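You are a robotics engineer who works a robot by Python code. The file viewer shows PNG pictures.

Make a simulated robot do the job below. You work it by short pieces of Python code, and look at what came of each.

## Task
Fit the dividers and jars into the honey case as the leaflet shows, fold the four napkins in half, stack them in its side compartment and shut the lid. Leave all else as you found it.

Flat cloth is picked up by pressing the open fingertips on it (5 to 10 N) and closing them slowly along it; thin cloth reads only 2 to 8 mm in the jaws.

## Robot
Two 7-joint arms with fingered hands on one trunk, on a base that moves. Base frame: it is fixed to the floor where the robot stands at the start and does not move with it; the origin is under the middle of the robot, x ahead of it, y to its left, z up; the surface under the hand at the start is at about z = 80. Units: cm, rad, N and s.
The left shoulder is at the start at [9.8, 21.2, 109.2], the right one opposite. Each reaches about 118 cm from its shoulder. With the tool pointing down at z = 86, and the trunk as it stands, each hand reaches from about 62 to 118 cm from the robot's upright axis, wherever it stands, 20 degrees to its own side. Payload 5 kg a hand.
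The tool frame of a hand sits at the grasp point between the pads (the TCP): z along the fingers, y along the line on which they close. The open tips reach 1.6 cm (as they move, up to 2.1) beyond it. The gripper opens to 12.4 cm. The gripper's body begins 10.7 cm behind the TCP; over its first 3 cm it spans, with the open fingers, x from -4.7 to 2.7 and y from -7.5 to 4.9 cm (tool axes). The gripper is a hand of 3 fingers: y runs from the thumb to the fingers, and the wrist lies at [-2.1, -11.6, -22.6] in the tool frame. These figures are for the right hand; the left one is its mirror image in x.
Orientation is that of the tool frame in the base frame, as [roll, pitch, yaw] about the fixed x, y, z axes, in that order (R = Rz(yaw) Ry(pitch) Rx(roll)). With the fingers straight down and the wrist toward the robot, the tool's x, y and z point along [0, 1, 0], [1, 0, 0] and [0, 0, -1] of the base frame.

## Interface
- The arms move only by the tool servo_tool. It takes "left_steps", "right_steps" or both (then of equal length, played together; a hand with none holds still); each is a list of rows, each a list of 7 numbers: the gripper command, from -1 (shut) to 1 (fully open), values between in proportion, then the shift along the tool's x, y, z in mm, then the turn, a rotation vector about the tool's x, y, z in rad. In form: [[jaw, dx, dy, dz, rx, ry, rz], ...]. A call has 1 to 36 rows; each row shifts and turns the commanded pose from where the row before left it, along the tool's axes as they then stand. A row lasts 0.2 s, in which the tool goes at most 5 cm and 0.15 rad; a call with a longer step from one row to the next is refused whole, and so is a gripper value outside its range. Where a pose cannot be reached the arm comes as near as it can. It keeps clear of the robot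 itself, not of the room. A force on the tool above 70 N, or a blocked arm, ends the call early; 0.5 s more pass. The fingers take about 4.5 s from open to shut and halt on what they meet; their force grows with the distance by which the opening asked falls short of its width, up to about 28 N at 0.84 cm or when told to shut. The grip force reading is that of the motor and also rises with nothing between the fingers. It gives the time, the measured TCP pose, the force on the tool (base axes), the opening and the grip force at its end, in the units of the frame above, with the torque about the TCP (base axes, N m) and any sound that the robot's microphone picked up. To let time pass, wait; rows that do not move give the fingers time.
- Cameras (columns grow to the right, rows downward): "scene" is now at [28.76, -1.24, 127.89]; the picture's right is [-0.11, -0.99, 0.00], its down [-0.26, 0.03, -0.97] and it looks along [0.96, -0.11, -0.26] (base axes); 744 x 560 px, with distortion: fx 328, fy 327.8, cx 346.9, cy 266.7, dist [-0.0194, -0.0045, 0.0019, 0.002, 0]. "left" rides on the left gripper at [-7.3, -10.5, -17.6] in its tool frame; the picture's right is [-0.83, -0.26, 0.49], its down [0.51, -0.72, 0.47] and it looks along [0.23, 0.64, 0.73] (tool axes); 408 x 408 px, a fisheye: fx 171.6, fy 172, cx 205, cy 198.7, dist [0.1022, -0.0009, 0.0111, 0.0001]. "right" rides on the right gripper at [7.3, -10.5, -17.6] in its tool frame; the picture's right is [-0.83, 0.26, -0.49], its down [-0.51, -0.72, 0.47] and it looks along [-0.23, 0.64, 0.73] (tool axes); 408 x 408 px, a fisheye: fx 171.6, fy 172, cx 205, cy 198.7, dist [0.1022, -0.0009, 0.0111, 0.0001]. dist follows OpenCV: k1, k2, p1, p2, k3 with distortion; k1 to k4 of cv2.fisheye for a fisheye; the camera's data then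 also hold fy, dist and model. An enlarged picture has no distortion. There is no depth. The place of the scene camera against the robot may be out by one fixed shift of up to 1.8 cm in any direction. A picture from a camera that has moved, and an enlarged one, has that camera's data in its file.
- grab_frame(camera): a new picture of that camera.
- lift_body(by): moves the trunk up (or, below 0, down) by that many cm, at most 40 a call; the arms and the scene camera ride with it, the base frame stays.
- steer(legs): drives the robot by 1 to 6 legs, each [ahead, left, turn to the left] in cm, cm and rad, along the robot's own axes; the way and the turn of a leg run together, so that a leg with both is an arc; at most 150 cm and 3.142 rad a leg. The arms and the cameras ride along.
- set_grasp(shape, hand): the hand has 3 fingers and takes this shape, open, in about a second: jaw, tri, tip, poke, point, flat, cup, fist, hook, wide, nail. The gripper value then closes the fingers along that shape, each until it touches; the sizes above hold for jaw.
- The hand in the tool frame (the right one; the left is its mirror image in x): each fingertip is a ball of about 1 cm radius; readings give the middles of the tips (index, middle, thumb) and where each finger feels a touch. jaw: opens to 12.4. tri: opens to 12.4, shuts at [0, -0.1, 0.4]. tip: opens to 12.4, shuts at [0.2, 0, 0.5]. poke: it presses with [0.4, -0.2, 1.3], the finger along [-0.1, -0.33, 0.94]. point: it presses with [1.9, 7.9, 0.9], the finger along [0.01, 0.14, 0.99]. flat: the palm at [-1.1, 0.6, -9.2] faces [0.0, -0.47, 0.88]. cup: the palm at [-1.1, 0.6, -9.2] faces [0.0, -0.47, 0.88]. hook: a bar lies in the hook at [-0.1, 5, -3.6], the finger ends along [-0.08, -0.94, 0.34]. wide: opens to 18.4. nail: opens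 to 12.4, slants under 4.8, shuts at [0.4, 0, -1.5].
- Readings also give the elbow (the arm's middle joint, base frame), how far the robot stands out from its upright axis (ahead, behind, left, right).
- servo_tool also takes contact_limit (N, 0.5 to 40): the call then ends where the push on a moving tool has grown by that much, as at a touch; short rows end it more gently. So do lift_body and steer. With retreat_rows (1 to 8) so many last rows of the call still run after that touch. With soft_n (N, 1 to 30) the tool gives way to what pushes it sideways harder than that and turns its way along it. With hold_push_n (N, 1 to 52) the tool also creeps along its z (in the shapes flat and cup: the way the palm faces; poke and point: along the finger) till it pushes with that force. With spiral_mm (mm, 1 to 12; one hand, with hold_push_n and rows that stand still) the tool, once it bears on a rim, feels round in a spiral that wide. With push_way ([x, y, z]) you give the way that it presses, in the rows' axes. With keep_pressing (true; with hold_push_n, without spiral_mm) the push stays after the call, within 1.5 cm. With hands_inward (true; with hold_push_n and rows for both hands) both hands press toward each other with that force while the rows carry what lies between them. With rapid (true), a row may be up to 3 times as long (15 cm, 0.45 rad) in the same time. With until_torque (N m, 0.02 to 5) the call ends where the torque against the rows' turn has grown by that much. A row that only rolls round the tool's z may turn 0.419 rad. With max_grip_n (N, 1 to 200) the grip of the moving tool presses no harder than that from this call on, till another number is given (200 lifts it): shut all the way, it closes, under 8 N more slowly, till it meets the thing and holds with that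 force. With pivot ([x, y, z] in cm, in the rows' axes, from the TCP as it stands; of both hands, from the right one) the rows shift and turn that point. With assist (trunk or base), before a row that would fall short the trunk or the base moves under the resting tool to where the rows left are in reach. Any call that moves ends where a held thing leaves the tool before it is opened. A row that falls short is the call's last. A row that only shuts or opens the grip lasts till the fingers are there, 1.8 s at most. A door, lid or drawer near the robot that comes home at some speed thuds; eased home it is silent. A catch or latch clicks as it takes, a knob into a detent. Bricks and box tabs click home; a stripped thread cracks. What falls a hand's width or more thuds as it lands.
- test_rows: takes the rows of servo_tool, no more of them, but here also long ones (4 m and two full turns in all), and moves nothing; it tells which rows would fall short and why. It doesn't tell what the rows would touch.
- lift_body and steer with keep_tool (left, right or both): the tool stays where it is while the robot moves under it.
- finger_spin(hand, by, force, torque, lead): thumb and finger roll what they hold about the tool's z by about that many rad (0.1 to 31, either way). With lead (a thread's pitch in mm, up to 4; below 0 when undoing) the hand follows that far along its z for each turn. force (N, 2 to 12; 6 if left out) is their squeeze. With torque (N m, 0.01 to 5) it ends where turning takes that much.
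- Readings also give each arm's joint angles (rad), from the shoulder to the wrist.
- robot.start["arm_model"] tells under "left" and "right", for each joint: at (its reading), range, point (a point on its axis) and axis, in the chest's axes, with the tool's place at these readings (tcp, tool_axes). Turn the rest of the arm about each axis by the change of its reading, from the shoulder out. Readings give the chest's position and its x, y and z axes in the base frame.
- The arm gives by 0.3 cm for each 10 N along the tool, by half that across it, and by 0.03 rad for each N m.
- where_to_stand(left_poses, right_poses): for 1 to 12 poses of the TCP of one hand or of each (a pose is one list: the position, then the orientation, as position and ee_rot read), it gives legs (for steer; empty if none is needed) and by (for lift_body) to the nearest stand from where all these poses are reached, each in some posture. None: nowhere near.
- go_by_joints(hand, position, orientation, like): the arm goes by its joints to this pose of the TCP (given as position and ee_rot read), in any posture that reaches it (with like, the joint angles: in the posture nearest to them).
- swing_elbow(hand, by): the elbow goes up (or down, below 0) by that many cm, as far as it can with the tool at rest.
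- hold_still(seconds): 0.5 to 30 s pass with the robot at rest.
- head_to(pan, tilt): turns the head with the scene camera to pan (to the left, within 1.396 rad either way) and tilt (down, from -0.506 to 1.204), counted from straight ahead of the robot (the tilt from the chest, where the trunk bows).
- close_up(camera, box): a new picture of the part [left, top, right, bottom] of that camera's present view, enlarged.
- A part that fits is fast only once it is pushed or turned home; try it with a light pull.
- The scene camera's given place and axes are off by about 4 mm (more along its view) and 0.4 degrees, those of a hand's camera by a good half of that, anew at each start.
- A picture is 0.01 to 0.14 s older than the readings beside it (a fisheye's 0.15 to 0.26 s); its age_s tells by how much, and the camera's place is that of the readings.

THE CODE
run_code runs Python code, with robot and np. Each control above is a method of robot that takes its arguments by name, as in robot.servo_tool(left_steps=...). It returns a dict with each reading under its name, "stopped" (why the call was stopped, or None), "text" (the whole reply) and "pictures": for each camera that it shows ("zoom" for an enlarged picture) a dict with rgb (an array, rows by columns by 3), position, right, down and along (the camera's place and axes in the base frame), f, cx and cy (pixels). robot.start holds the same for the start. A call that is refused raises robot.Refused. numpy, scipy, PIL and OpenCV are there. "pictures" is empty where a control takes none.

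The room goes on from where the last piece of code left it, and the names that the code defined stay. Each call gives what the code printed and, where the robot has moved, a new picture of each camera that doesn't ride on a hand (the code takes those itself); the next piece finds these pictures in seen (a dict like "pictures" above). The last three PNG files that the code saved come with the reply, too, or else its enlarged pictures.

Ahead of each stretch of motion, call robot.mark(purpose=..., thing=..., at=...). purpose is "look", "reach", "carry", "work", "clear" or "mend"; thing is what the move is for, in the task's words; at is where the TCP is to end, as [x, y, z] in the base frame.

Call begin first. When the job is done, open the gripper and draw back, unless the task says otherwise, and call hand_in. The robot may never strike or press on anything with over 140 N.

Request:
begin()

```text
The code runs in /workdir/runs/start0.
t: 0.0
left_position: [79.14, 26.18, 114.82]
left_ee_rot: [3.14, -0.009, 1.573]
left_wrist_force: [0.0, 0.0, 0.0]
left_wrist_torque: [0.0, 0.0, 0.0]
left_opening: 12.38
left_finger_force: 0.0
left_shape: jaw
left_fingertips: [[-0.91, 7.12, 0.36], [1.6, 7.09, 0.52], [-0.04, -7.16, 0.2]]
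left_joint angles: [1.953, 0.639, -0.522, 1.747, 0.901, -2.005, 0.574]
left_elbow: [48.79, 48.3, 102.58]
right_position: [59.45, -36.56, 120.67]
right_ee_rot: [3.136, -0.002, 1.566]
right_wrist_force: [0.0, 0.0, 0.0]
right_wrist_torque: [0.0, 0.0, 0.0]
right_opening: 12.38
right_finger_force: 0.0
right_shape: jaw
right_fingertips: [[0.92, 7.12, 0.39], [-1.65, 7.24, 0.57], [-0.01, -7.16, 0.22]]
right_joint angles: [2.063, 1.101, -0.508, 2.053, -1.726, 2.011, -2.402]
right_elbow: [33.2, -63.0, 109.19]
trunk travel left (down, up): [-28.0, 28.3]
robot x, y, heading: [-0.13, -0.02, 0.001]
stands out: [89.0, 30.0, 58.0, 73.0]
chest position: [8.16, 0.01, 110.33]
chest axes: [[0.81, 0.0, -0.5864], [0.0, 1.0, 0.0], [0.5864, 0.0, 0.81]]
head pan, tilt: [-0.112, 0.26]
at 0 s; pictures: scene
```

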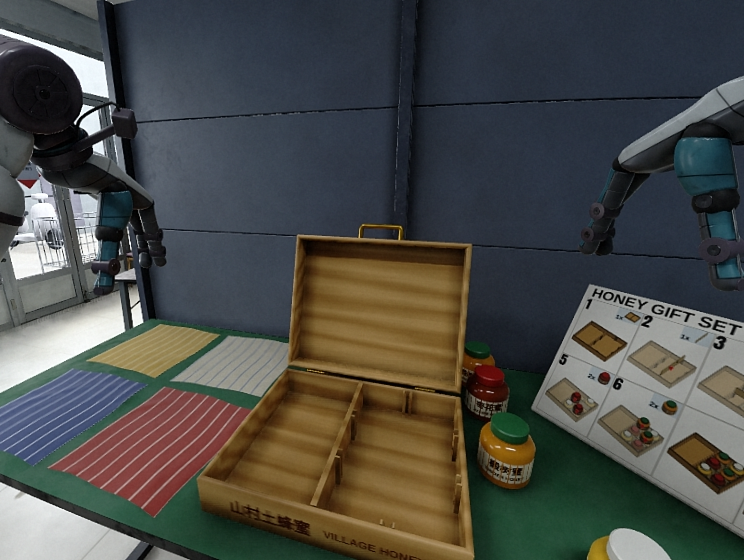

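```python
from PIL import Image
import cv2, json
print(robot.start.keys())
for k,v in robot.start.items():
    if k not in ('pictures','text'): print(k, v)
for c,p in robot.start['pictures'].items():
    print(c,{k:(v if k!='rgb' else v.shape) for k,v in p.items()})
r=robot.grab_frame(camera='right'); Image.fromarray(r['pictures']['right']['rgb']).resize((816,816)).save('r.png')
r2=robot.grab_frame(camera='left'); Image.fromarray(r2['pictures']['left']['rgb']).resize((816,816)).save('l.png')
print({k:(v if k!='rgb' else v.shape) for k,v in r['pictures']['right'].items()})
```

```text
dict_keys(['stopped', 'text', 't', 'left_position', 'left_ee_rot', 'left_wrist_force', 'left_wrist_torque', 'left_opening', 'left_finger_force', 'left_shape', 'left_fingertips', 'left_joint angles', 'left_elbow', 'right_position', 'right_ee_rot', 'right_wrist_force', 'right_wrist_torque', 'right_opening', 'right_finger_force', 'right_shape', 'right_fingertips', 'right_joint angles', 'right_elbow', 'trunk travel left (down, up)', 'robot x, y, heading', 'stands out', 'chest position', 'chest axes', 'head pan, tilt', 'pictures', 'arm_model'])
stopped None
t 0.0
left_position [79.14, 26.18, 114.82]
left_ee_rot [3.14, -0.009, 1.573]
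left_wrist_force [0.0, 0.0, 0.0]
left_wrist_torque [0.0, 0.0, 0.0]
left_opening 12.38
left_finger_force 0.0
left_shape jaw
left_fingertips [[-0.91, 7.12, 0.36], [1.6, 7.09, 0.52], [-0.04, -7.16, 0.2]]
left_joint angles [1.953, 0.639, -0.522, 1.747, 0.901, -2.005, 0.574]
left_elbow [48.79, 48.3, 102.58]
right_position [59.45, -36.56, 120.67]
right_ee_rot [3.136, -0.002, 1.566]
right_wrist_force [0.0, 0.0, 0.0]
right_wrist_torque [0.0, 0.0, 0.0]
right_opening 12.38
right_finger_force 0.0
right_shape jaw
right_fingertips [[0.92, 7.12, 0.39], [-1.65, 7.24, 0.57], [-0.01, -7.16, 0.22]]
right_joint angles [2.063, 1.101, -0.508, 2.053, -1.726, 2.011, -2.402]
right_elbow [33.2, -63.0, 109.19]
trunk travel left (down, up) [-28.0, 28.3]
robot x, y, heading [-0.13, -0.02, 0.001]
stands out [89.0, 30.0, 58.0, 73.0]
chest position [8.16, 0.01, 110.33]
chest axes [[0.81, 0.0, -0.5864], [0.0, 1.0, 0.0], [0.5864, 0.0, 0.81]]
head pan, tilt [-0.112, 0.26]
arm_model {'left': {'at': [1.95355, 0.63949, -0.52238, 1.74707, 0.90076, -2.00538, 0.57474], 'range': [[-1.15192, 2.96706], [-0.40143, 2.56563], [-2.56563, 2.56563], [0.03491, 2.51327], [-2.86234, 2.86234], [-2.00713, 2.00713], [-3.00197, 3.00197]], 'point': [[2.0, 12.79, 0.0], [2.0, 21.17, 0.0], [12.68, 29.74, 4.3], [37.43, 48.29, 17.62], [37.53, 43.1, 31.25], [32.21, 28.12, 56.72], [37.47, 28.16, 55.12]], 'axis': [[0.0, -1.0, 0.0], [-0.3735, 0.0, 0.9276], [-0.7443, -0.5968, -0.2997], [0.6662, -0.6953, -0.2697], [0.1773, 0.4989, -0.8484], [-0.154, -0.8373, -0.5246], [-0.9563, -0.0072, 0.2923]], 'slides': [False, False, False, False, False, False, False], 'tcp': [54.84, 26.18, 45.28], 'tool_axes': [[-0.0058, 1.0, 0.0057], [0.809, 0.0014, 0.5879], [0.5878, 0.008, -0.8089]]}, 'right': {'at': [2.0635, 1.10148, -0.50807, 2.05251, -1.72613,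 2.01079, -2.40157], 'range': [[-1.15192, 2.96706], [-0.40143, 2.56563], [-2.56563, 2.56563], [0.03491, 2.51327], [-2.86234, 2.86234], [-2.00713, 2.00713], [-3.00197, 3.00197]], 'point': [[2.0, -12.8, 0.0], [2.0, -21.17, 0.0], [7.72, -33.97, 3.07], [20.95, -63.05, 13.74], [19.17, -56.93, 26.85], [12.81, -38.67, 49.82], [18.07, -38.68, 48.22]], 'axis': [[0.0, -1.0, 0.0], [0.473, 0.0, -0.8811], [0.3985, -0.8919, 0.2139], [-0.9166, -0.3952, 0.0601], [-0.212, 0.6082, 0.765], [-0.193, 0.7413, -0.6428], [0.9571, -0.0021, -0.2898]], 'slides': [False, False, False, False, False, False, False], 'tcp': [35.47, -36.56, 38.45], 'tool_axes': [[0.0032, 1.0, 0.0035], [0.8074, -0.0047, 0.5899], [0.5899, 0.0009, -0.8074]]}}
scene {'position': array([ 28.76,  -1.24, 127.89]), 'right': array([-0.111 , -0.9938,  0.    ]), 'down': array([-0.2557,  0.0286, -0.9663]), 'along': array([ 0.9604, -0.1073, -0.2573]), 'f': 328.0, 'cx': 346.9, 'cy': 266.7, 'fy': 327.8, 'dist': array([-0.0194, -0.0045,  0.0019,  0.002 ,  0.    ]), 'model': 'radial', 'age_s': 0.029, 'rgb': (560, 744, 3)}
right {'position': array([ 48.89, -29.22, 138.27]), 'right': array([ 0.2527, -0.8323,  0.4934]), 'down': array([-0.7226, -0.5015, -0.4757]), 'along': array([ 0.6434, -0.2363, -0.7282]), 'f': 171.6, 'cx': 205.0, 'cy': 198.7, 'fy': 172.0, 'dist': array([ 1.022e-01, -9.000e-04,  1.110e-02,  1.000e-04]), 'model': 'fisheye', 'age_s': 0.21, 'rgb': (408, 408, 3)}
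left {'position': array([ 68.68,  18.67, 132.32]), 'right': array([-0.2613, -0.826 , -0.4994]), 'down': array([-0.7194,  0.5116, -0.4698]), 'along': array([ 0.6436,  0.2364, -0.7279]), 'f': 171.6, 'cx': 205.0, 'cy': 198.7, 'fy': 172.0, 'dist': array([ 1.022e-01, -9.000e-04,  1.110e-02,  1.000e-04]), 'model': 'fisheye', 'age_s': 0.194, 'rgb': (408, 408, 3)}
{'position': array([ 48.89, -29.22, 138.27]), 'right': array([ 0.2527, -0.8323,  0.4934]), 'down': array([-0.7226, -0.5015, -0.4757]), 'along': array([ 0.6434, -0.2363, -0.7282]), 'f': 171.6, 'cx': 205.0, 'cy': 198.7, 'fy': 172.0, 'dist': array([ 1.022e-01, -9.000e-04,  1.110e-02,  1.000e-04]), 'model': 'fisheye', 'age_s': 0.21, 'rgb': (408, 408, 3)}
at 0 s; pictures: r.png, l.png
```

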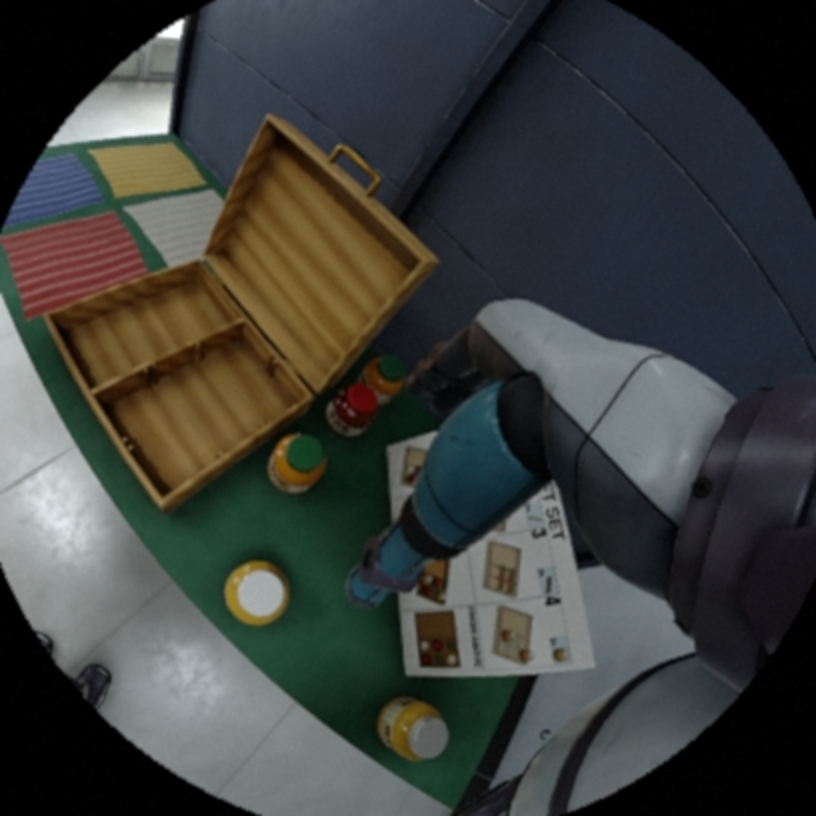

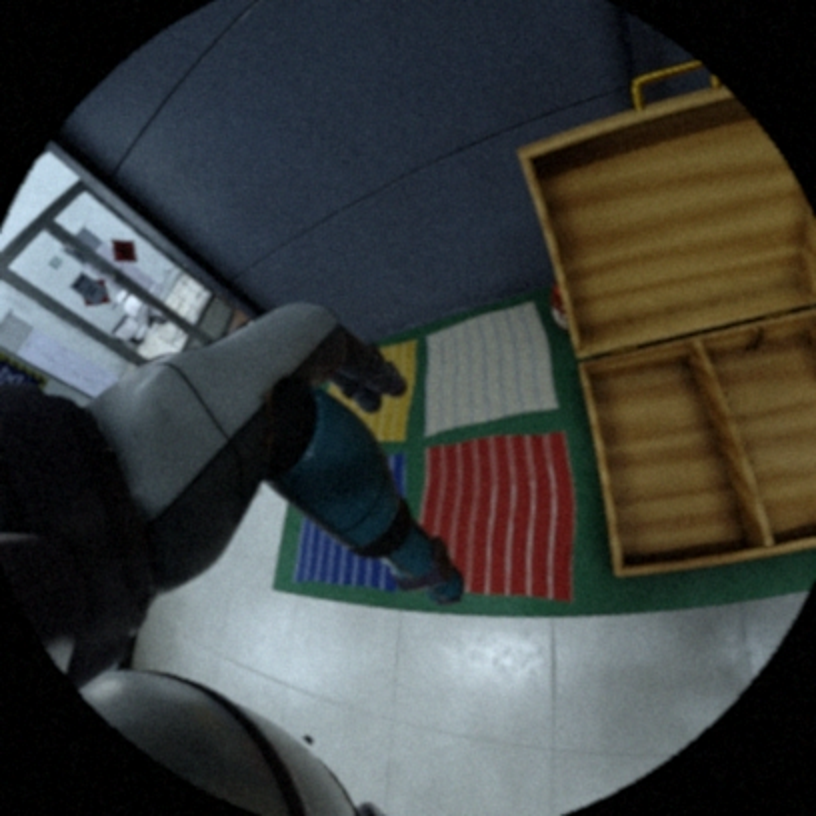

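```python
S0=robot.start['pictures']['scene']; R0=r['pictures']['right']; L0=r2['pictures']['left']
robot.mark(purpose='look',thing='leaflet',at=[59.45,-36.56,120.67])
h=robot.head_to(pan=-0.65,tilt=0.62)
print(h['text'])
S1=h['pictures']['scene']
```

```text
t: 1.4
left_position: [79.14, 26.18, 114.82]
left_ee_rot: [3.14, -0.009, 1.573]
left_wrist_force: [0.2, 0.2, 0.1]
left_wrist_torque: [-0.03, 0.03, -0.02]
left_opening: 12.38
left_finger_force: 0.0
left_shape: jaw
left_fingertips: [[-0.91, 7.12, 0.36], [1.6, 7.09, 0.52], [-0.04, -7.16, 0.2]]
left_joint angles: [1.953, 0.639, -0.522, 1.747, 0.901, -2.005, 0.574]
left_elbow: [48.79, 48.3, 102.58]
right_position: [59.44, -36.56, 120.67]
right_ee_rot: [3.136, -0.002, 1.566]
right_wrist_force: [-0.4, 0.0, 0.0]
right_wrist_torque: [0.0, -0.06, 0.0]
right_opening: 12.38
right_finger_force: 0.0
right_shape: jaw
right_fingertips: [[0.92, 7.12, 0.39], [-1.65, 7.24, 0.57], [-0.01, -7.16, 0.22]]
right_joint angles: [2.063, 1.101, -0.508, 2.053, -1.726, 2.011, -2.402]
right_elbow: [33.2, -63.0, 109.19]
trunk travel left (down, up): [-28.0, 28.3]
robot x, y, heading: [-0.13, -0.02, 0.001]
stands out: [89.0, 30.0, 58.0, 73.0]
chest position: [8.16, 0.01, 110.33]
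chest axes: [[0.81, 0.0, -0.5864], [0.0, 1.0, 0.0], [0.5864, 0.0, 0.81]]
head pan, tilt: [-0.649, 0.62]
Traceback (most recent call last):
  File "code2", line 6, in <module>
    S1=h['pictures']['scene']
       ~~~~~~~~~~~~~^^^^^^^^^
KeyError: 'scene'
at 1 s; pictures: scene
```

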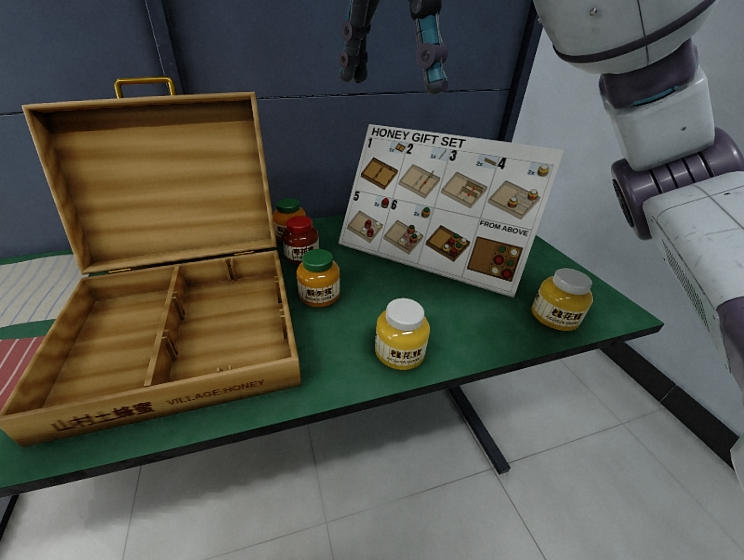

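```python
S1=seen['scene']
def cu(box,name,cam='scene'):
    z=robot.close_up(camera=cam,box=box)['pictures']['zoom']
    Image.fromarray(z['rgb']).save(name)
    return z
z1=cu([330,115,450,215],'a.png'); z2=cu([440,130,570,230],'b.png'); z3=cu([410,205,540,305],'c.png')
print({k:(v if k!='rgb' else v.shape) for k,v in z1.items()})
```

```text
{'position': array([ 25.87,  -6.26, 123.98]), 'right': array([-0.605 , -0.7962,  0.    ]), 'down': array([-0.4624,  0.3514, -0.8141]), 'along': array([ 0.6482, -0.4925, -0.5808]), 'f': 1828.3, 'cx': 131.0, 'cy': 853.3, 'age_s': 0.019, 'rgb': (564, 744, 3)}
at 1 s; pictures: a.png, b.png, c.png
```

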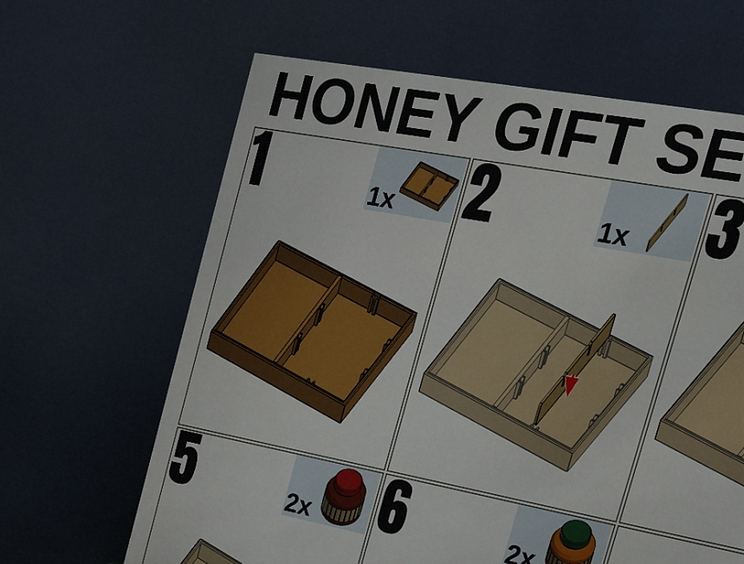

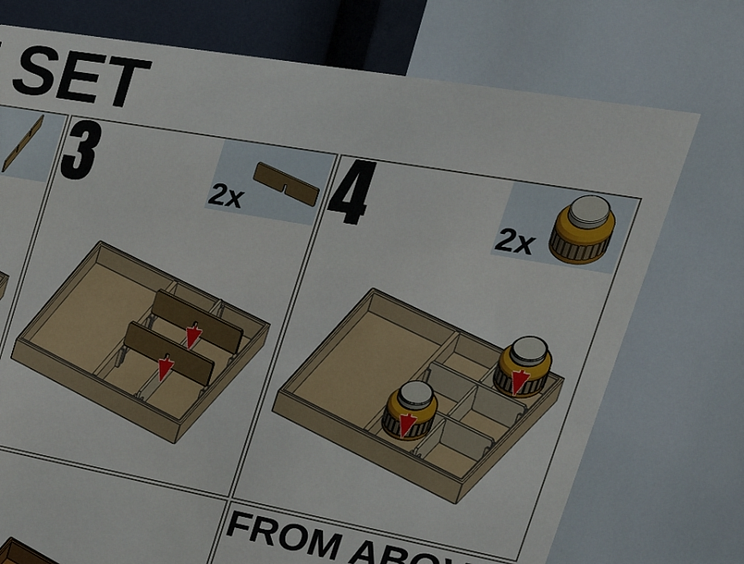

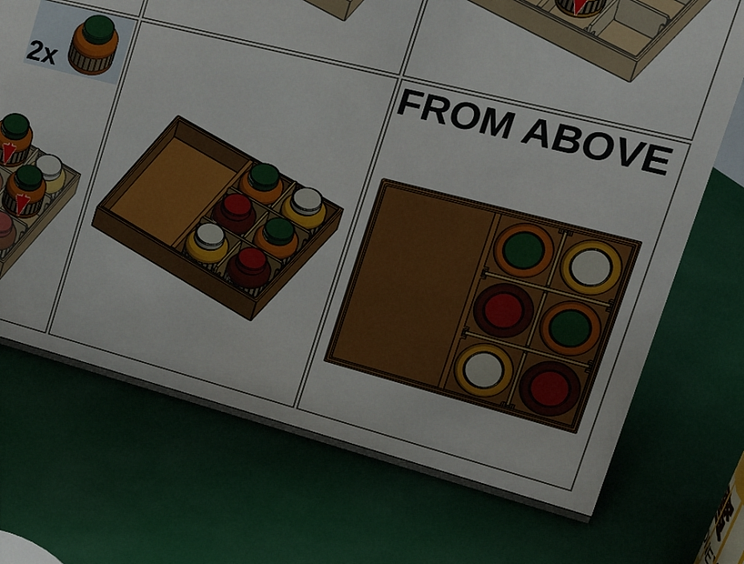

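```python
z1=cu([335,180,455,275],'a.png'); z2=cu([130,230,330,400],'b.png'); z3=cu([240,180,380,320],'c.png')
```

```text
at 1 s; pictures: a.png, b.png, c.png
```

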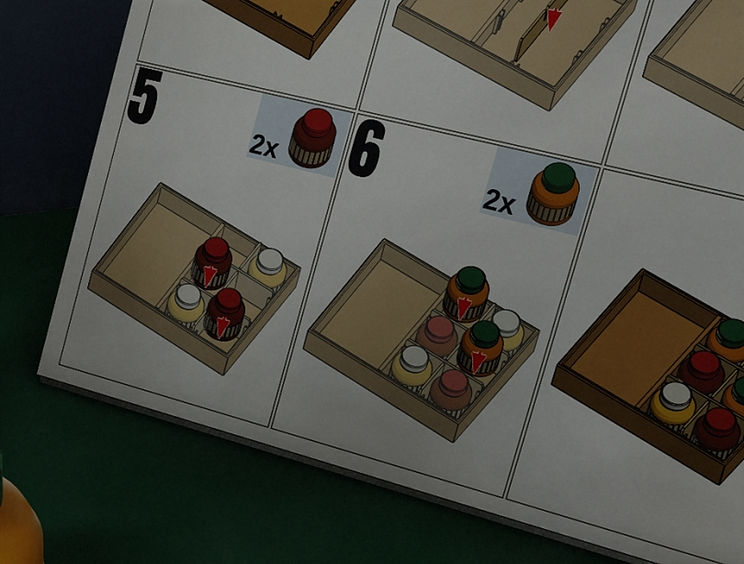

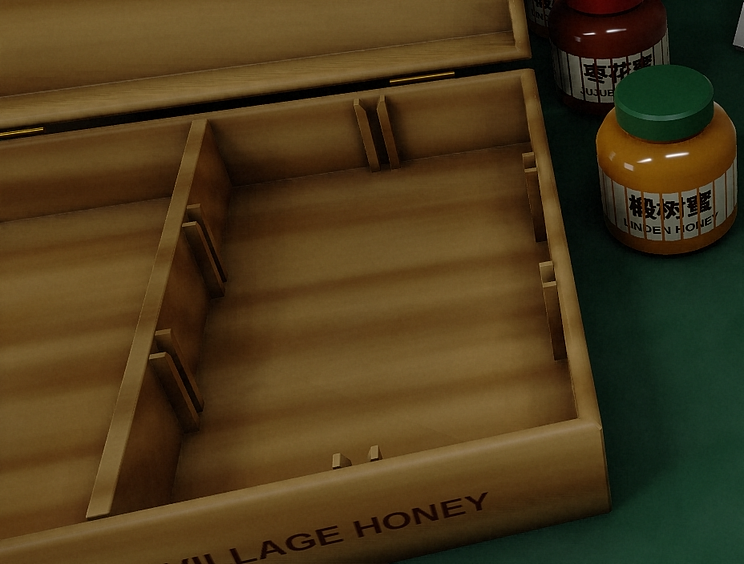

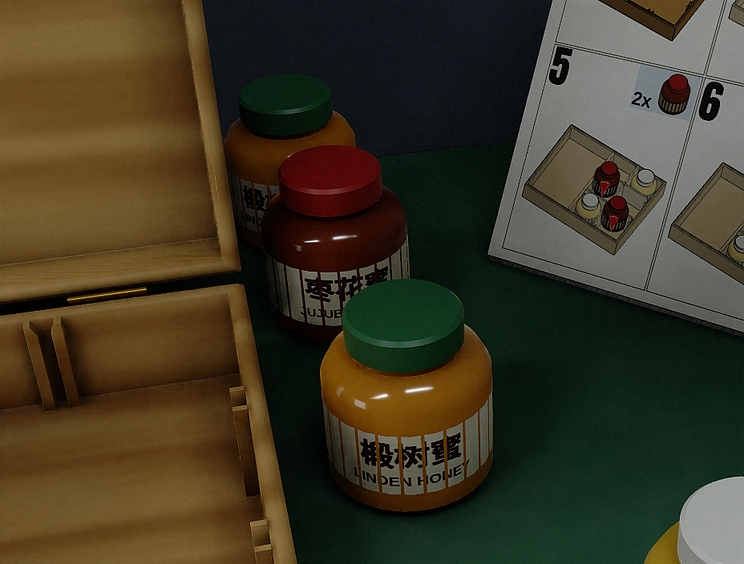

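```python
z1=cu([230,110,330,210],'a.png','left'); z2=cu([140,140,240,240],'b.png','right'); z3=cu([390,160,450,200],'c.png')
```

```text
at 1 s; pictures: a.png, b.png, c.png
```

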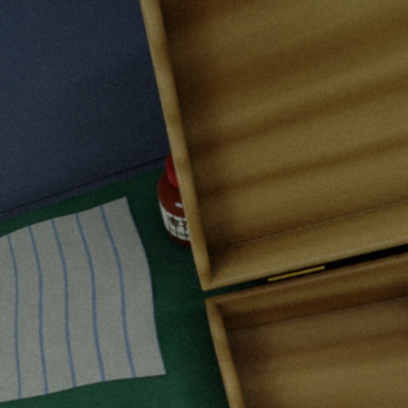

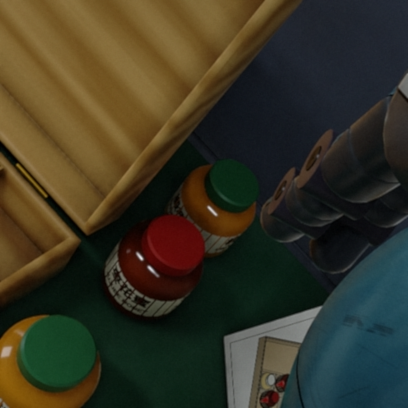

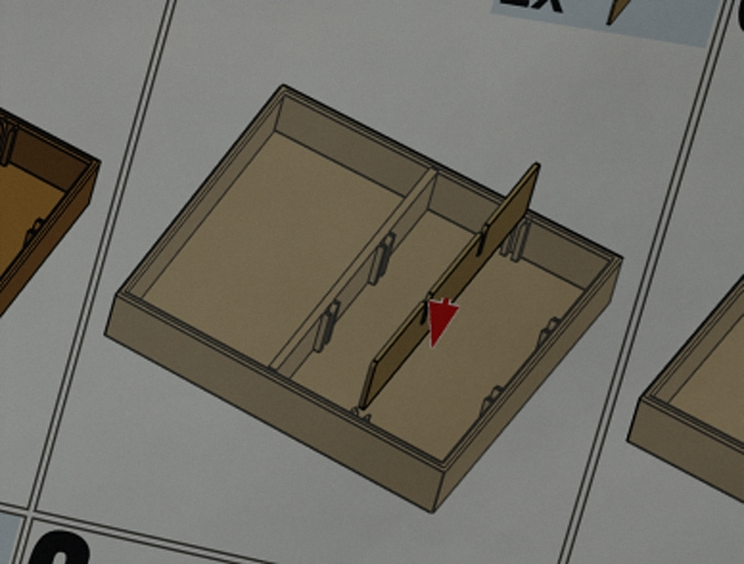

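```python
import numpy as np
from scipy.spatial.transform import Rotation as Rot
def ray(p,u,v):
    fx=p['f']; fy=p.get('fy',fx)
    K=np.array([[fx,0,p['cx']],[0,fy,p['cy']],[0,0,1.]])
    pt=np.array([[[u,v]]],float)
    m=p.get('model')
    if m=='fisheye':
        x,y=(u-p['cx'])/fx,(v-p['cy'])/fy
        rd=np.hypot(x,y); th=rd; k=p['dist']
        for _ in range(30):
            f=th*(1+k[0]*th**2+k[1]*th**4+k[2]*th**6+k[3]*th**8)-rd
            df=1+3*k[0]*th**2+5*k[1]*th**4+7*k[2]*th**6+9*k[3]*th**8
            th-=f/df
        d=np.array([np.sin(th)*x/max(rd,1e-9),np.sin(th)*y/max(rd,1e-9),np.cos(th)])
    elif m=='radial':
        x,y=cv2.undistortPoints(pt,K,np.array(p['dist'],float))[0,0]; d=np.array([x,y,1])
    else:
        d=np.array([(u-p['cx'])/fx,(v-p['cy'])/fy,1])
    w=d[0]*np.array(p['right'])+d[1]*np.array(p['down'])+d[2]*np.array(p['along'])
    return np.array(p['position'],float), w/np.linalg.norm(w)
def atz(p,u,v,z):
    o,d=ray(p,u,v); return o+d*(z-o[2])/d[2]
def proj(p,P):
    P=np.atleast_2d(np.array(P,float))-np.array(p['position'])
    c=np.stack([P@np.array(p['right']),P@np.array(p['down']),P@np.array(p['along'])],1)
    fx=p['f']; fy=p.get('fy',fx); m=p.get('model')
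    if m=='fisheye':
        r=np.hypot(c[:,0],c[:,1]); th=np.arctan2(r,c[:,2]); k=p['dist']
        rd=th*(1+k[0]*th**2+k[1]*th**4+k[2]*th**6+k[3]*th**8)
        x=c[:,0]/np.maximum(r,1e-9)*rd; y=c[:,1]/np.maximum(r,1e-9)*rd
    else:
        x=c[:,0]/c[:,2]; y=c[:,1]/c[:,2]
        if m=='radial':
            k1,k2,p1,p2,k3=p['dist']; r2=x*x+y*y; f=1+k1*r2+k2*r2**2+k3*r2**3
            x,y=x*f+2*p1*x*y+p2*(r2+2*x*x), y*f+p1*(r2+2*y*y)+2*p2*x*y
    return np.stack([x*fx+p['cx'],y*fy+p['cy']],1)
def tri(*obs):
    A=np.zeros((3,3)); b=np.zeros(3); rs=[]
    for p,u,v in obs:
        o,d=ray(p,u,v); M=np.eye(3)-np.outer(d,d); A+=M; b+=M@o; rs.append((o,M))
    X=np.linalg.solve(A,b)
    return X.round(2),[round(float(np.linalg.norm(M@(X-o))),2) for o,M in rs]
np.set_printoptions(precision=2,suppress=True,linewidth=150)
robot.mark(purpose='look',thing='napkins and dividers',at=[79.14,26.18,114.82])
h=robot.head_to(pan=0.55,tilt=0.62)
```

```text
at 3 s; pictures: scene
```

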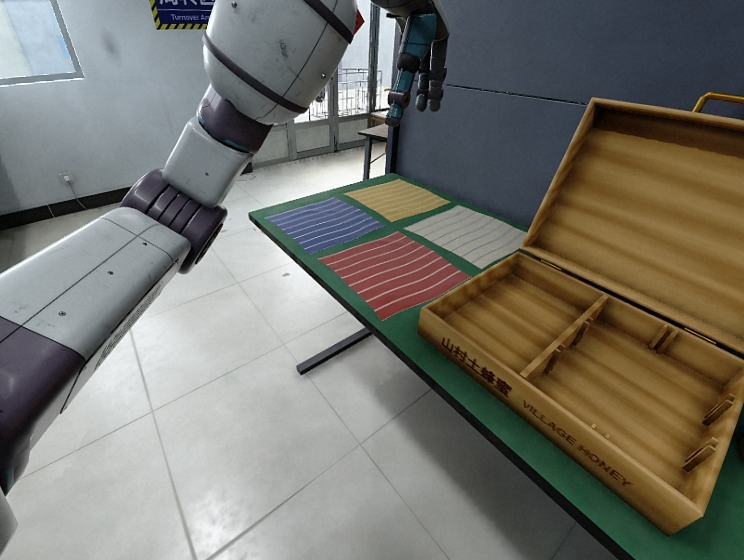

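```python
S2=seen['scene']
print(S2['position'])
Za=cu([250,160,450,330],'a.png'); Zb=cu([400,170,640,420],'b.png'); Zc=cu([520,280,744,550],'c.png')
for n,o in {'FL top':[(S0,197.5,477),(S2,420.5,306),(L0,618/2,574/2),(R0,45/2,316/2)],
 'FR top':[(S0,474,553),(S1,298,361),(S2,703,514),(R0,166/2,503/2)],
 'BL top':[(S0,287,368),(S1,83,276),(S2,518,250),(L0,581/2,363/2)],
 'lid TL':[(S0,297,235),(S1,22,105),(S2,592,98),(L0,519/2,149/2),(R0,268/2,115/2)],
 'lid TR':[(S0,472,244),(S1,255,92),(R0,438/2,262/2)],
 'red NW':[(S0,48,467),(S2,318,259)],
 'red NE':[(S0,155,517),(S2,382,321),(L0,571/2,601/2),(R0,27/2,319/2)],
 }.items(): print(n,tri(*o))
```

```text
[ 26.46   5.4  123.98]
FL top (array([69.48, 16.95, 85.42]), [0.33, 0.33, 0.26, 0.44])
FR top (array([ 55.13, -18.98,  85.43]), [0.25, 0.56, 0.43, 1.17])
BL top (array([98.28,  5.17, 85.  ]), [0.04, 0.59, 0.15, 0.68])
lid TL (array([105.72,   2.08, 115.47]), [0.2, 0.43, 0.57, 0.46, 0.72])
lid TR (array([ 92.51, -34.31, 115.31]), [0.39, 0.35, 0.7])
red NW (array([78.46, 45.46, 80.01]), [0.26, 0.26])
red NE (array([69.07, 23.97, 79.1 ]), [0.46, 0.79, 0.3, 1.01])
at 3 s; pictures: a.png, b.png, c.png
```

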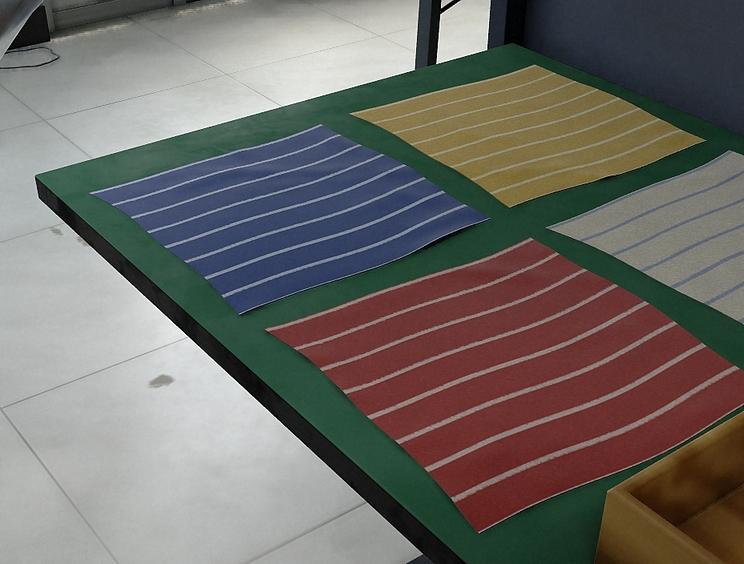

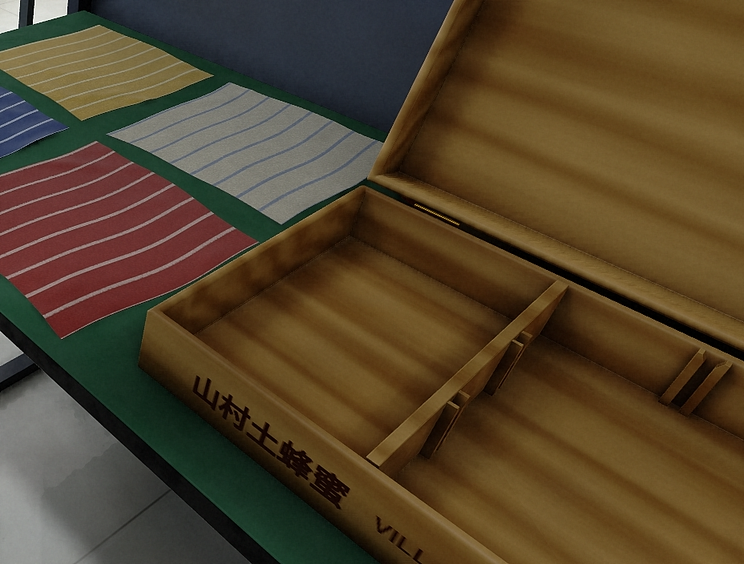

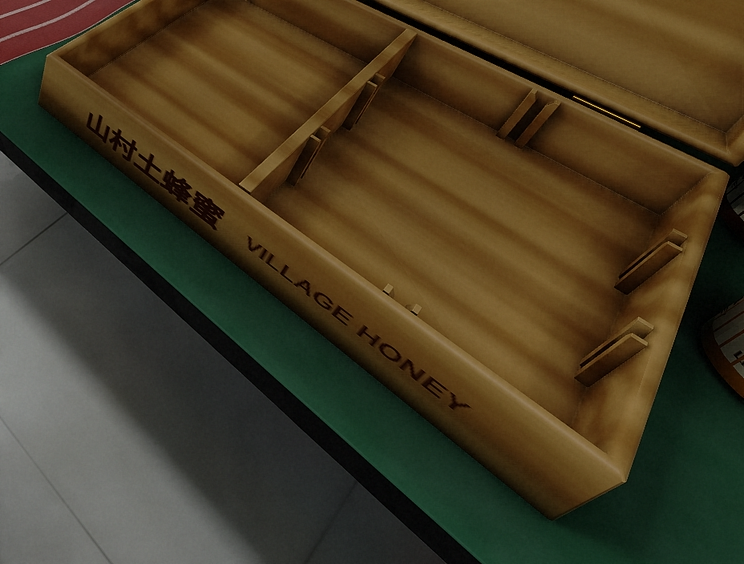

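```python
zt=79.7
for n,(p,u,v) in {'tFL':(Za,35,175),'tBL':(Za,513,43),'tFR':(S1,663,324),'tF mid':(S1,0,487),'tBack':(S0,540,374),'tBack2':(S0,280,337),'tright':(S1,537,237),
  'blue1':(Za,90,193),'blue2':(Za,324,124),'blue3':(Za,490,218),'blue4':(Za,241,314),
  'red1':(Za,266,329),'red2':(Za,532,238),'red4':(Za,479,532),'red3':(Zb,258,242),
  'yel1':(Za,350,113),'yel2':(Za,534,65),'yel3':(Za,706,142),'yel4':(Za,509,207),
  'wh1':(Za,546,228),'wh2':(Za,731,151),'wh4':(Zb,281,223),'leafL':(S1,339,245),'leafR':(S1,513,297),
  'caseFLbot':(Zb,139,365),'caseFRbot':(Zc,553,519)}.items(): print(n,atz(p,u,v,zt))
for n,o in {'green1':[(S0,510,424),(S1,318,257),(R0,306/2,452/2)],'red':[(S0,489,373),(S1,299,221),(R0,361/2,399/2)],'green2':[(S0,477,347),(S1,288,204),(R0,392/2,367/2)],
'w1':[(S1,405,310),(R0,262/2,593/2)],'w2':[(S1,573,277),(R0,429/2,738/2)],'leafTL':[(S0,590,285),(S1,369,125)],'leafTR':[(S1,563,149),(R0,594/2,667/2)]}.items(): print(n,tri(*o))
print(atz(L0,562/2,312/2,82))
```

```text
tFL [87.95 78.33 79.7 ]
tBL [142.84  55.79  79.7 ]
tFR [ 24.25 -80.3   79.7 ]
tF mid [64.19 18.43 79.7 ]
tBack [ 96.74 -58.74  79.7 ]
tBack2 [125.01   9.34  79.7 ]
tright [ 55.49 -92.71  79.7 ]
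blue1 [87.91 71.51 79.7 ]
blue2 [111.46  61.98  79.7 ]
blue3 [102.32  39.04  79.7 ]
blue4 [79.14 48.26 79.7 ]
red1 [78.49 45.51 79.7 ]
red2 [101.    34.53  79.7 ]
red4 [67.98 22.99 79.7 ]
red3 [90.51 12.17 79.7 ]
yel1 [115.18  61.22  79.7 ]
yel2 [137.54  50.72  79.7 ]
yel3 [127.27  27.93  79.7 ]
yel4 [105.    38.51  79.7 ]
wh1 [103.19  34.24  79.7 ]
wh2 [126.49  25.27  79.7 ]
wh4 [95.08 10.98 79.7 ]
leafL [ 84.15 -47.99  79.7 ]
leafR [ 46.03 -64.6   79.7 ]
caseFLbot [68.54 16.18 79.7 ]
caseFRbot [ 54.42 -19.02  79.7 ]
green1 (array([ 71.02, -32.84,  89.2 ]), [0.32, 0.63, 0.91])
red (array([ 84.83, -36.9 ,  89.72]), [0.37, 0.56, 0.72])
green2 (array([ 95.77, -39.94,  89.31]), [0.19, 0.7, 0.87])
w1 (array([ 50.51, -35.47,  89.25]), [0.58, 0.58])
w2 (array([ 38.46, -64.96,  89.23]), [0.49, 0.49])
leafTL (array([ 90.77, -62.25, 105.68]), [0.14, 0.14])
leafTR (array([ 52.25, -78.36, 105.88]), [0.46, 0.46])
[111.29   1.4   82.  ]
at 3 s; pictures: none, as the robot has not moved
```

```python
TH=-0.382
U=np.array([np.cos(TH),np.sin(TH),0]); V=np.array([-np.sin(TH),np.cos(TH),0]); Z=np.array([0,0,1.])
RT=np.stack([U,V,Z],1)
def W(u,v,z): return u*U+v*V+z*Z
def T(P): return np.array(P)@RT
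def Rz(a): return Rot.from_rotvec([0,0,a]).as_matrix()
def Rv(v): return Rot.from_rotvec(v).as_matrix()
RD=np.array([[0,1,0],[1,0,0],[0,0,-1.]]).T
def ori(yaw=0,pitch=0,roll=0):
    # table frame; yaw: heading of tool y (left +); pitch + : fingers tilt toward tool y ; roll: about tool y
    return RT@Rz(yaw)@RD@Rv([-pitch,0,0])@Rv([0,roll,0])
st=dict(h)
def upd(r):
    global st
    st={**st,**{k:v for k,v in r.items() if k not in('pictures',)}}
    return r
def pose(hand):
    return np.array(st[hand+'_position'],float), Rot.from_euler('xyz',st[hand+'_ee_rot']).as_matrix()
def eul(R): return Rot.from_matrix(R).as_euler('xyz').tolist()
AM=robot.start['arm_model']
def fk(hand,q,chest=None):
    m=AM[hand]; R=np.eye(3); t=np.zeros(3); pts=[]; axs=[]
    for i in range(7):
        a=np.array(m['axis'][i]); a=a/np.linalg.norm(a); p=np.array(m['point'][i])
        pts.append(R@p+t); axs.append(R@a)
        Ri=Rv(a*(q[i]-m['at'][i])); ti=p-Ri@p
        t=R@ti+t; R=R@Ri
    P=R@np.array(m['tcp'])+t; Rt=R@np.array(m['tool_axes']).T
    cp,cR=chest if chest is not None else (np.array(st['chest position']),np.array(st['chest axes']).T)
    return cR@P+cp,cR@Rt,np.array(pts)@cR.T+cp,np.array(axs)@cR.T
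def ik(hand,P,R,q0,chest=None,it=150):
    q=np.array(q0,float); rg=np.array(AM[hand]['range'])
    for _ in range(it):
        p,Rt,pts,axs=fk(hand,q,chest)
        e=np.r_[(P-p)/30,Rot.from_matrix(R@Rt.T).as_rotvec()]
        if np.linalg.norm(e)<1e-3: break
        J=np.vstack([np.cross(axs,p-pts).T/30,axs.T])
        free=np.ones(7)
        for _2 in range(3):
            Jf=J*free
            dq=Jf.T@np.linalg.solve(Jf@Jf.T+0.002*np.eye(6),e)
            bad=((q<=rg[:,0]+1e-6)&(dq<0))|((q>=rg[:,1]-1e-6)&(dq>0))
            if not bad.any(): break
            free[bad]=0
        dq*=min(1,0.3/max(abs(dq).max(),1e-9))
        q=np.clip(q+dq,rg[:,0],rg[:,1])
    return q,np.linalg.norm(e[:3])*30,np.linalg.norm(e[3:])
for hd in('left','right'):
    p,R,pts,ax=fk(hd,st[hd+'_joint angles']); print(p,pose(hd)[0]); print(pts); print((pts-p)@R); print(ax@R)
print(ori(0,0.3)@np.array([0,0,1])@RT)
```

```text
[ 79.14  26.16 114.83] [ 79.14  26.18 114.82]
[[  9.78  12.8  109.16]
 [  9.78  21.18 109.16]
 [ 20.95  29.74 106.37]
 [ 48.82  48.28 102.63]
 [ 56.9   43.09 113.61]
 [ 67.53  28.12 137.36]
 [ 70.85  28.15 132.98]]
[[-13.4  -69.37   5.45]
 [ -5.02 -69.37   5.52]
 [  3.52 -58.2    8.39]
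 [ 22.03 -30.34  12.32]
 [ 16.93 -22.25   1.31]
 [  2.14 -11.58 -22.54]
 [  2.14  -8.26 -18.15]]
[[-1.   -0.   -0.01]
 [ 0.01  0.24 -0.97]
 [-0.59 -0.78 -0.2 ]
 [-0.7   0.38  0.6 ]
 [ 0.49 -0.36  0.79]
 [-0.84 -0.43  0.33]
 [ 0.   -0.6  -0.8 ]]
[ 59.43 -36.52 120.64] [ 59.44 -36.57 120.67]
[[  9.78 -12.79 109.16]
 [  9.78 -21.16 109.16]
 [ 16.22 -33.96 108.29]
 [ 33.21 -63.03 109.16]
 [ 39.45 -56.9  120.82]
 [ 47.76 -38.63 143.15]
 [ 51.08 -38.64 138.77]]
[[ 23.55 -49.78  11.3 ]
 [ 15.18 -49.75  11.3 ]
 [  2.41 -43.27  12.19]
 [-26.61 -26.18  11.37]
 [-20.45 -19.91  -0.26]
 [ -2.14 -11.58 -22.55]
 [ -2.14  -8.28 -18.15]]
[[-1.    0.   -0.  ]
 [-0.   -0.14  0.99]
 [-0.89  0.45  0.06]
 [-0.4  -0.7  -0.59]
 [ 0.61  0.28 -0.74]
 [ 0.74 -0.54  0.41]
 [-0.    0.6   0.8 ]]
[ 0.3  -0.   -0.96]
at 3 s; pictures: none, as the robot has not moved
```

```python
def P6(u,v,z,R): return list(W(u,v,z))+eul(R)
rp=[P6(60,-46,89,ori(0)),P6(60,-14,89,ori(0)),P6(104,-1,89,ori(0)),P6(63.5,8.5,89,ori(0)),P6(63.5,18.5,89,ori(0)),P6(63.5,18.5,100,ori(0)),P6(84,18.5,100,ori(0))]
lp=[P6(104,40,89,ori(-1.0)),P6(100,58,105,ori(-1.3)),P6(73,18.5,89,ori(0))]
print(robot.where_to_stand(left_poses=lp,right_poses=rp)['text'])
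print(robot.where_to_stand(right_poses=rp)['text'])
print(robot.where_to_stand(left_poses=[P6(56,60,80.5,ori(0)),P6(56,86,80.5,ori(0)),P6(106,60,80.5,ori(0)),P6(106,86,80.5,ori(0)),P6(73,33,82,ori(0))])['text'])
```

```text
legs: [[22.5, 22.5, 0.0], [0.0, 0.0, -0.524]]
by: -20.0
legs: []
by: -20.0
legs: [[22.5, 0.0, 0.0]]
by: -20.0
at 3 s; pictures: scene
```

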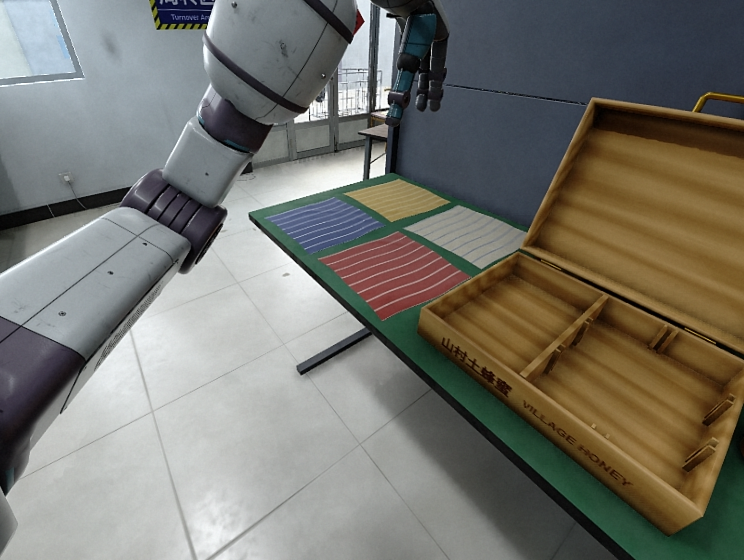

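```python
C0p=np.array([8.29,0.02,110.33]); C0R=np.array(st['chest axes']).T
def chest_at(u,v,hd=0,dz=0):
    Rb=Rz(TH+hd); return (W(u,v,0)+Rb@C0p+[0,0,dz],Rb@C0R)
rng=np.random.default_rng(0)
def reach(hand,P,R,chest,n=6,q0=None):
    rg=np.array(AM[hand]['range']); best=None
    for i in range(n):
        q=(q0 if q0 is not None else st[hand+'_joint angles']) if i==0 else rng.uniform(rg[:,0],rg[:,1])
        q,e1,e2=ik(hand,P,R,q,chest,60)
        if e1<0.2 and e2<0.01: return i,q
    return None,None
import time; t=time.time()
ch=chest_at(0,0)
for yaw in(0,-0.8,-1.57,0.8,1.57):
  print('yaw',yaw)
  for v in(60,40,20,0,-20):
    print(v,[ ('.' if (k:=reach('left',W(u,v,84),ori(yaw),ch,3)[0]) is None else str(k)) for u in(50,56,62,70,80,90,100,106,112)])
print(time.time()-t)
```

```text
yaw 0
60 ['0', '0', '0', '0', '0', '0', '0', '.', '.']
40 ['0', '0', '0', '0', '0', '0', '0', '0', '.']
20 ['.', '.', '0', '0', '0', '0', '0', '0', '0']
0 ['.', '0', '0', '0', '0', '0', '0', '0', '0']
-20 ['0', '0', '0', '0', '0', '0', '0', '.', '.']
yaw -0.8
60 ['0', '0', '0', '0', '0', '0', '.', '.', '.']
40 ['0', '0', '0', '0', '0', '0', '0', '.', '.']
20 ['.', '0', '0', '0', '0', '0', '0', '0', '.']
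0 ['0', '0', '0', '0', '0', '0', '0', '0', '.']
-20 ['0', '0', '0', '0', '0', '0', '0', '.', '.']
yaw -1.57
60 ['0', '0', '0', '0', '0', '.', '.', '.', '.']
40 ['0', '0', '0', '0', '0', '0', '.', '.', '.']
20 ['0', '0', '0', '0', '0', '0', '.', '.', '.']
0 ['0', '0', '0', '0', '0', '0', '.', '.', '.']
-20 ['0', '0', '0', '0', '0', '0', '.', '.', '.']
yaw 0.8
60 ['0', '0', '0', '0', '0', '0', '0', '0', '.']
40 ['.', '0', '0', '0', '0', '0', '0', '0', '.']
20 ['.', '0', '0', '0', '0', '0', '0', '0', '.']
0 ['0', '0', '0', '0', '0', '0', '0', '0', '.']
-20 ['0', '0', '0', '0', '0', '0', '.', '.', '.']
yaw 1.57
60 ['0', '0', '0', '0', '0', '0', '0', '.', '.']
40 ['0', '0', '0', '0', '0', '0', '0', '.', '.']
20 ['2', '.', '0', '0', '0', '0', '0', '.', '.']
0 ['.', '.', '0', '0', '0', '0', '.', '.', '.']
-20 ['.', '0', '0', '0', '0', '.', '.', '.', '.']
3.01339054107666
at 3 s; pictures: none, as the robot has not moved
```

```python
def ortho(p,z,ur=(45,120),vr=(-70,110),s=4,gain=1.3,grid=10):
    us=np.arange(ur[1],ur[0],-1/s); vs=np.arange(vr[1],vr[0],-1/s)
    uu,vv=np.meshgrid(us,vs,indexing='ij')
    P=uu.reshape(-1,1)*U+vv.reshape(-1,1)*V+z*Z
    px=proj(p,P).astype(np.float32)
    front=((P-p['position'])@p['along'])/np.linalg.norm(P-p['position'],axis=1)>0.3
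    px[~front]=-10
    im=cv2.remap(p['rgb'],px[:,0].reshape(uu.shape),px[:,1].reshape(uu.shape),cv2.INTER_CUBIC)
    im=np.clip(im.astype(float)*gain,0,255).astype(np.uint8).copy()
    if grid:
        for u in np.arange(np.ceil(ur[0]/grid)*grid,ur[1],grid):
            y=int(round((ur[1]-u)*s)); cv2.line(im,(0,y),(12,y),(255,255,0),1); cv2.putText(im,'%g'%u,(14,y+4),0,0.4,(255,255,0),1)
            for v in np.arange(np.ceil(vr[0]/grid)*grid,vr[1],grid):
                cv2.circle(im,(int(round((vr[1]-v)*s)),y),1,(0,255,255),-1)
        for v in np.arange(np.ceil(vr[0]/grid)*grid,vr[1],grid):
            x=int(round((vr[1]-v)*s)); cv2.line(im,(x,0),(x,8),(255,255,0),1); cv2.putText(im,'%g'%v,(x-8,20),0,0.4,(255,255,0),1)
    return im
Image.fromarray(np.vstack([ortho(p,79.7,s=5) for p in(S0,S1,R0)])).save('a.png')
Image.fromarray(np.vstack([ortho(p,79.7,s=5) for p in(S2,L0)])).save('b.png')
z=cu([220,230,340,350],'c.png','right')
```

```text
at 3 s; pictures: a.png, b.png, c.png
```

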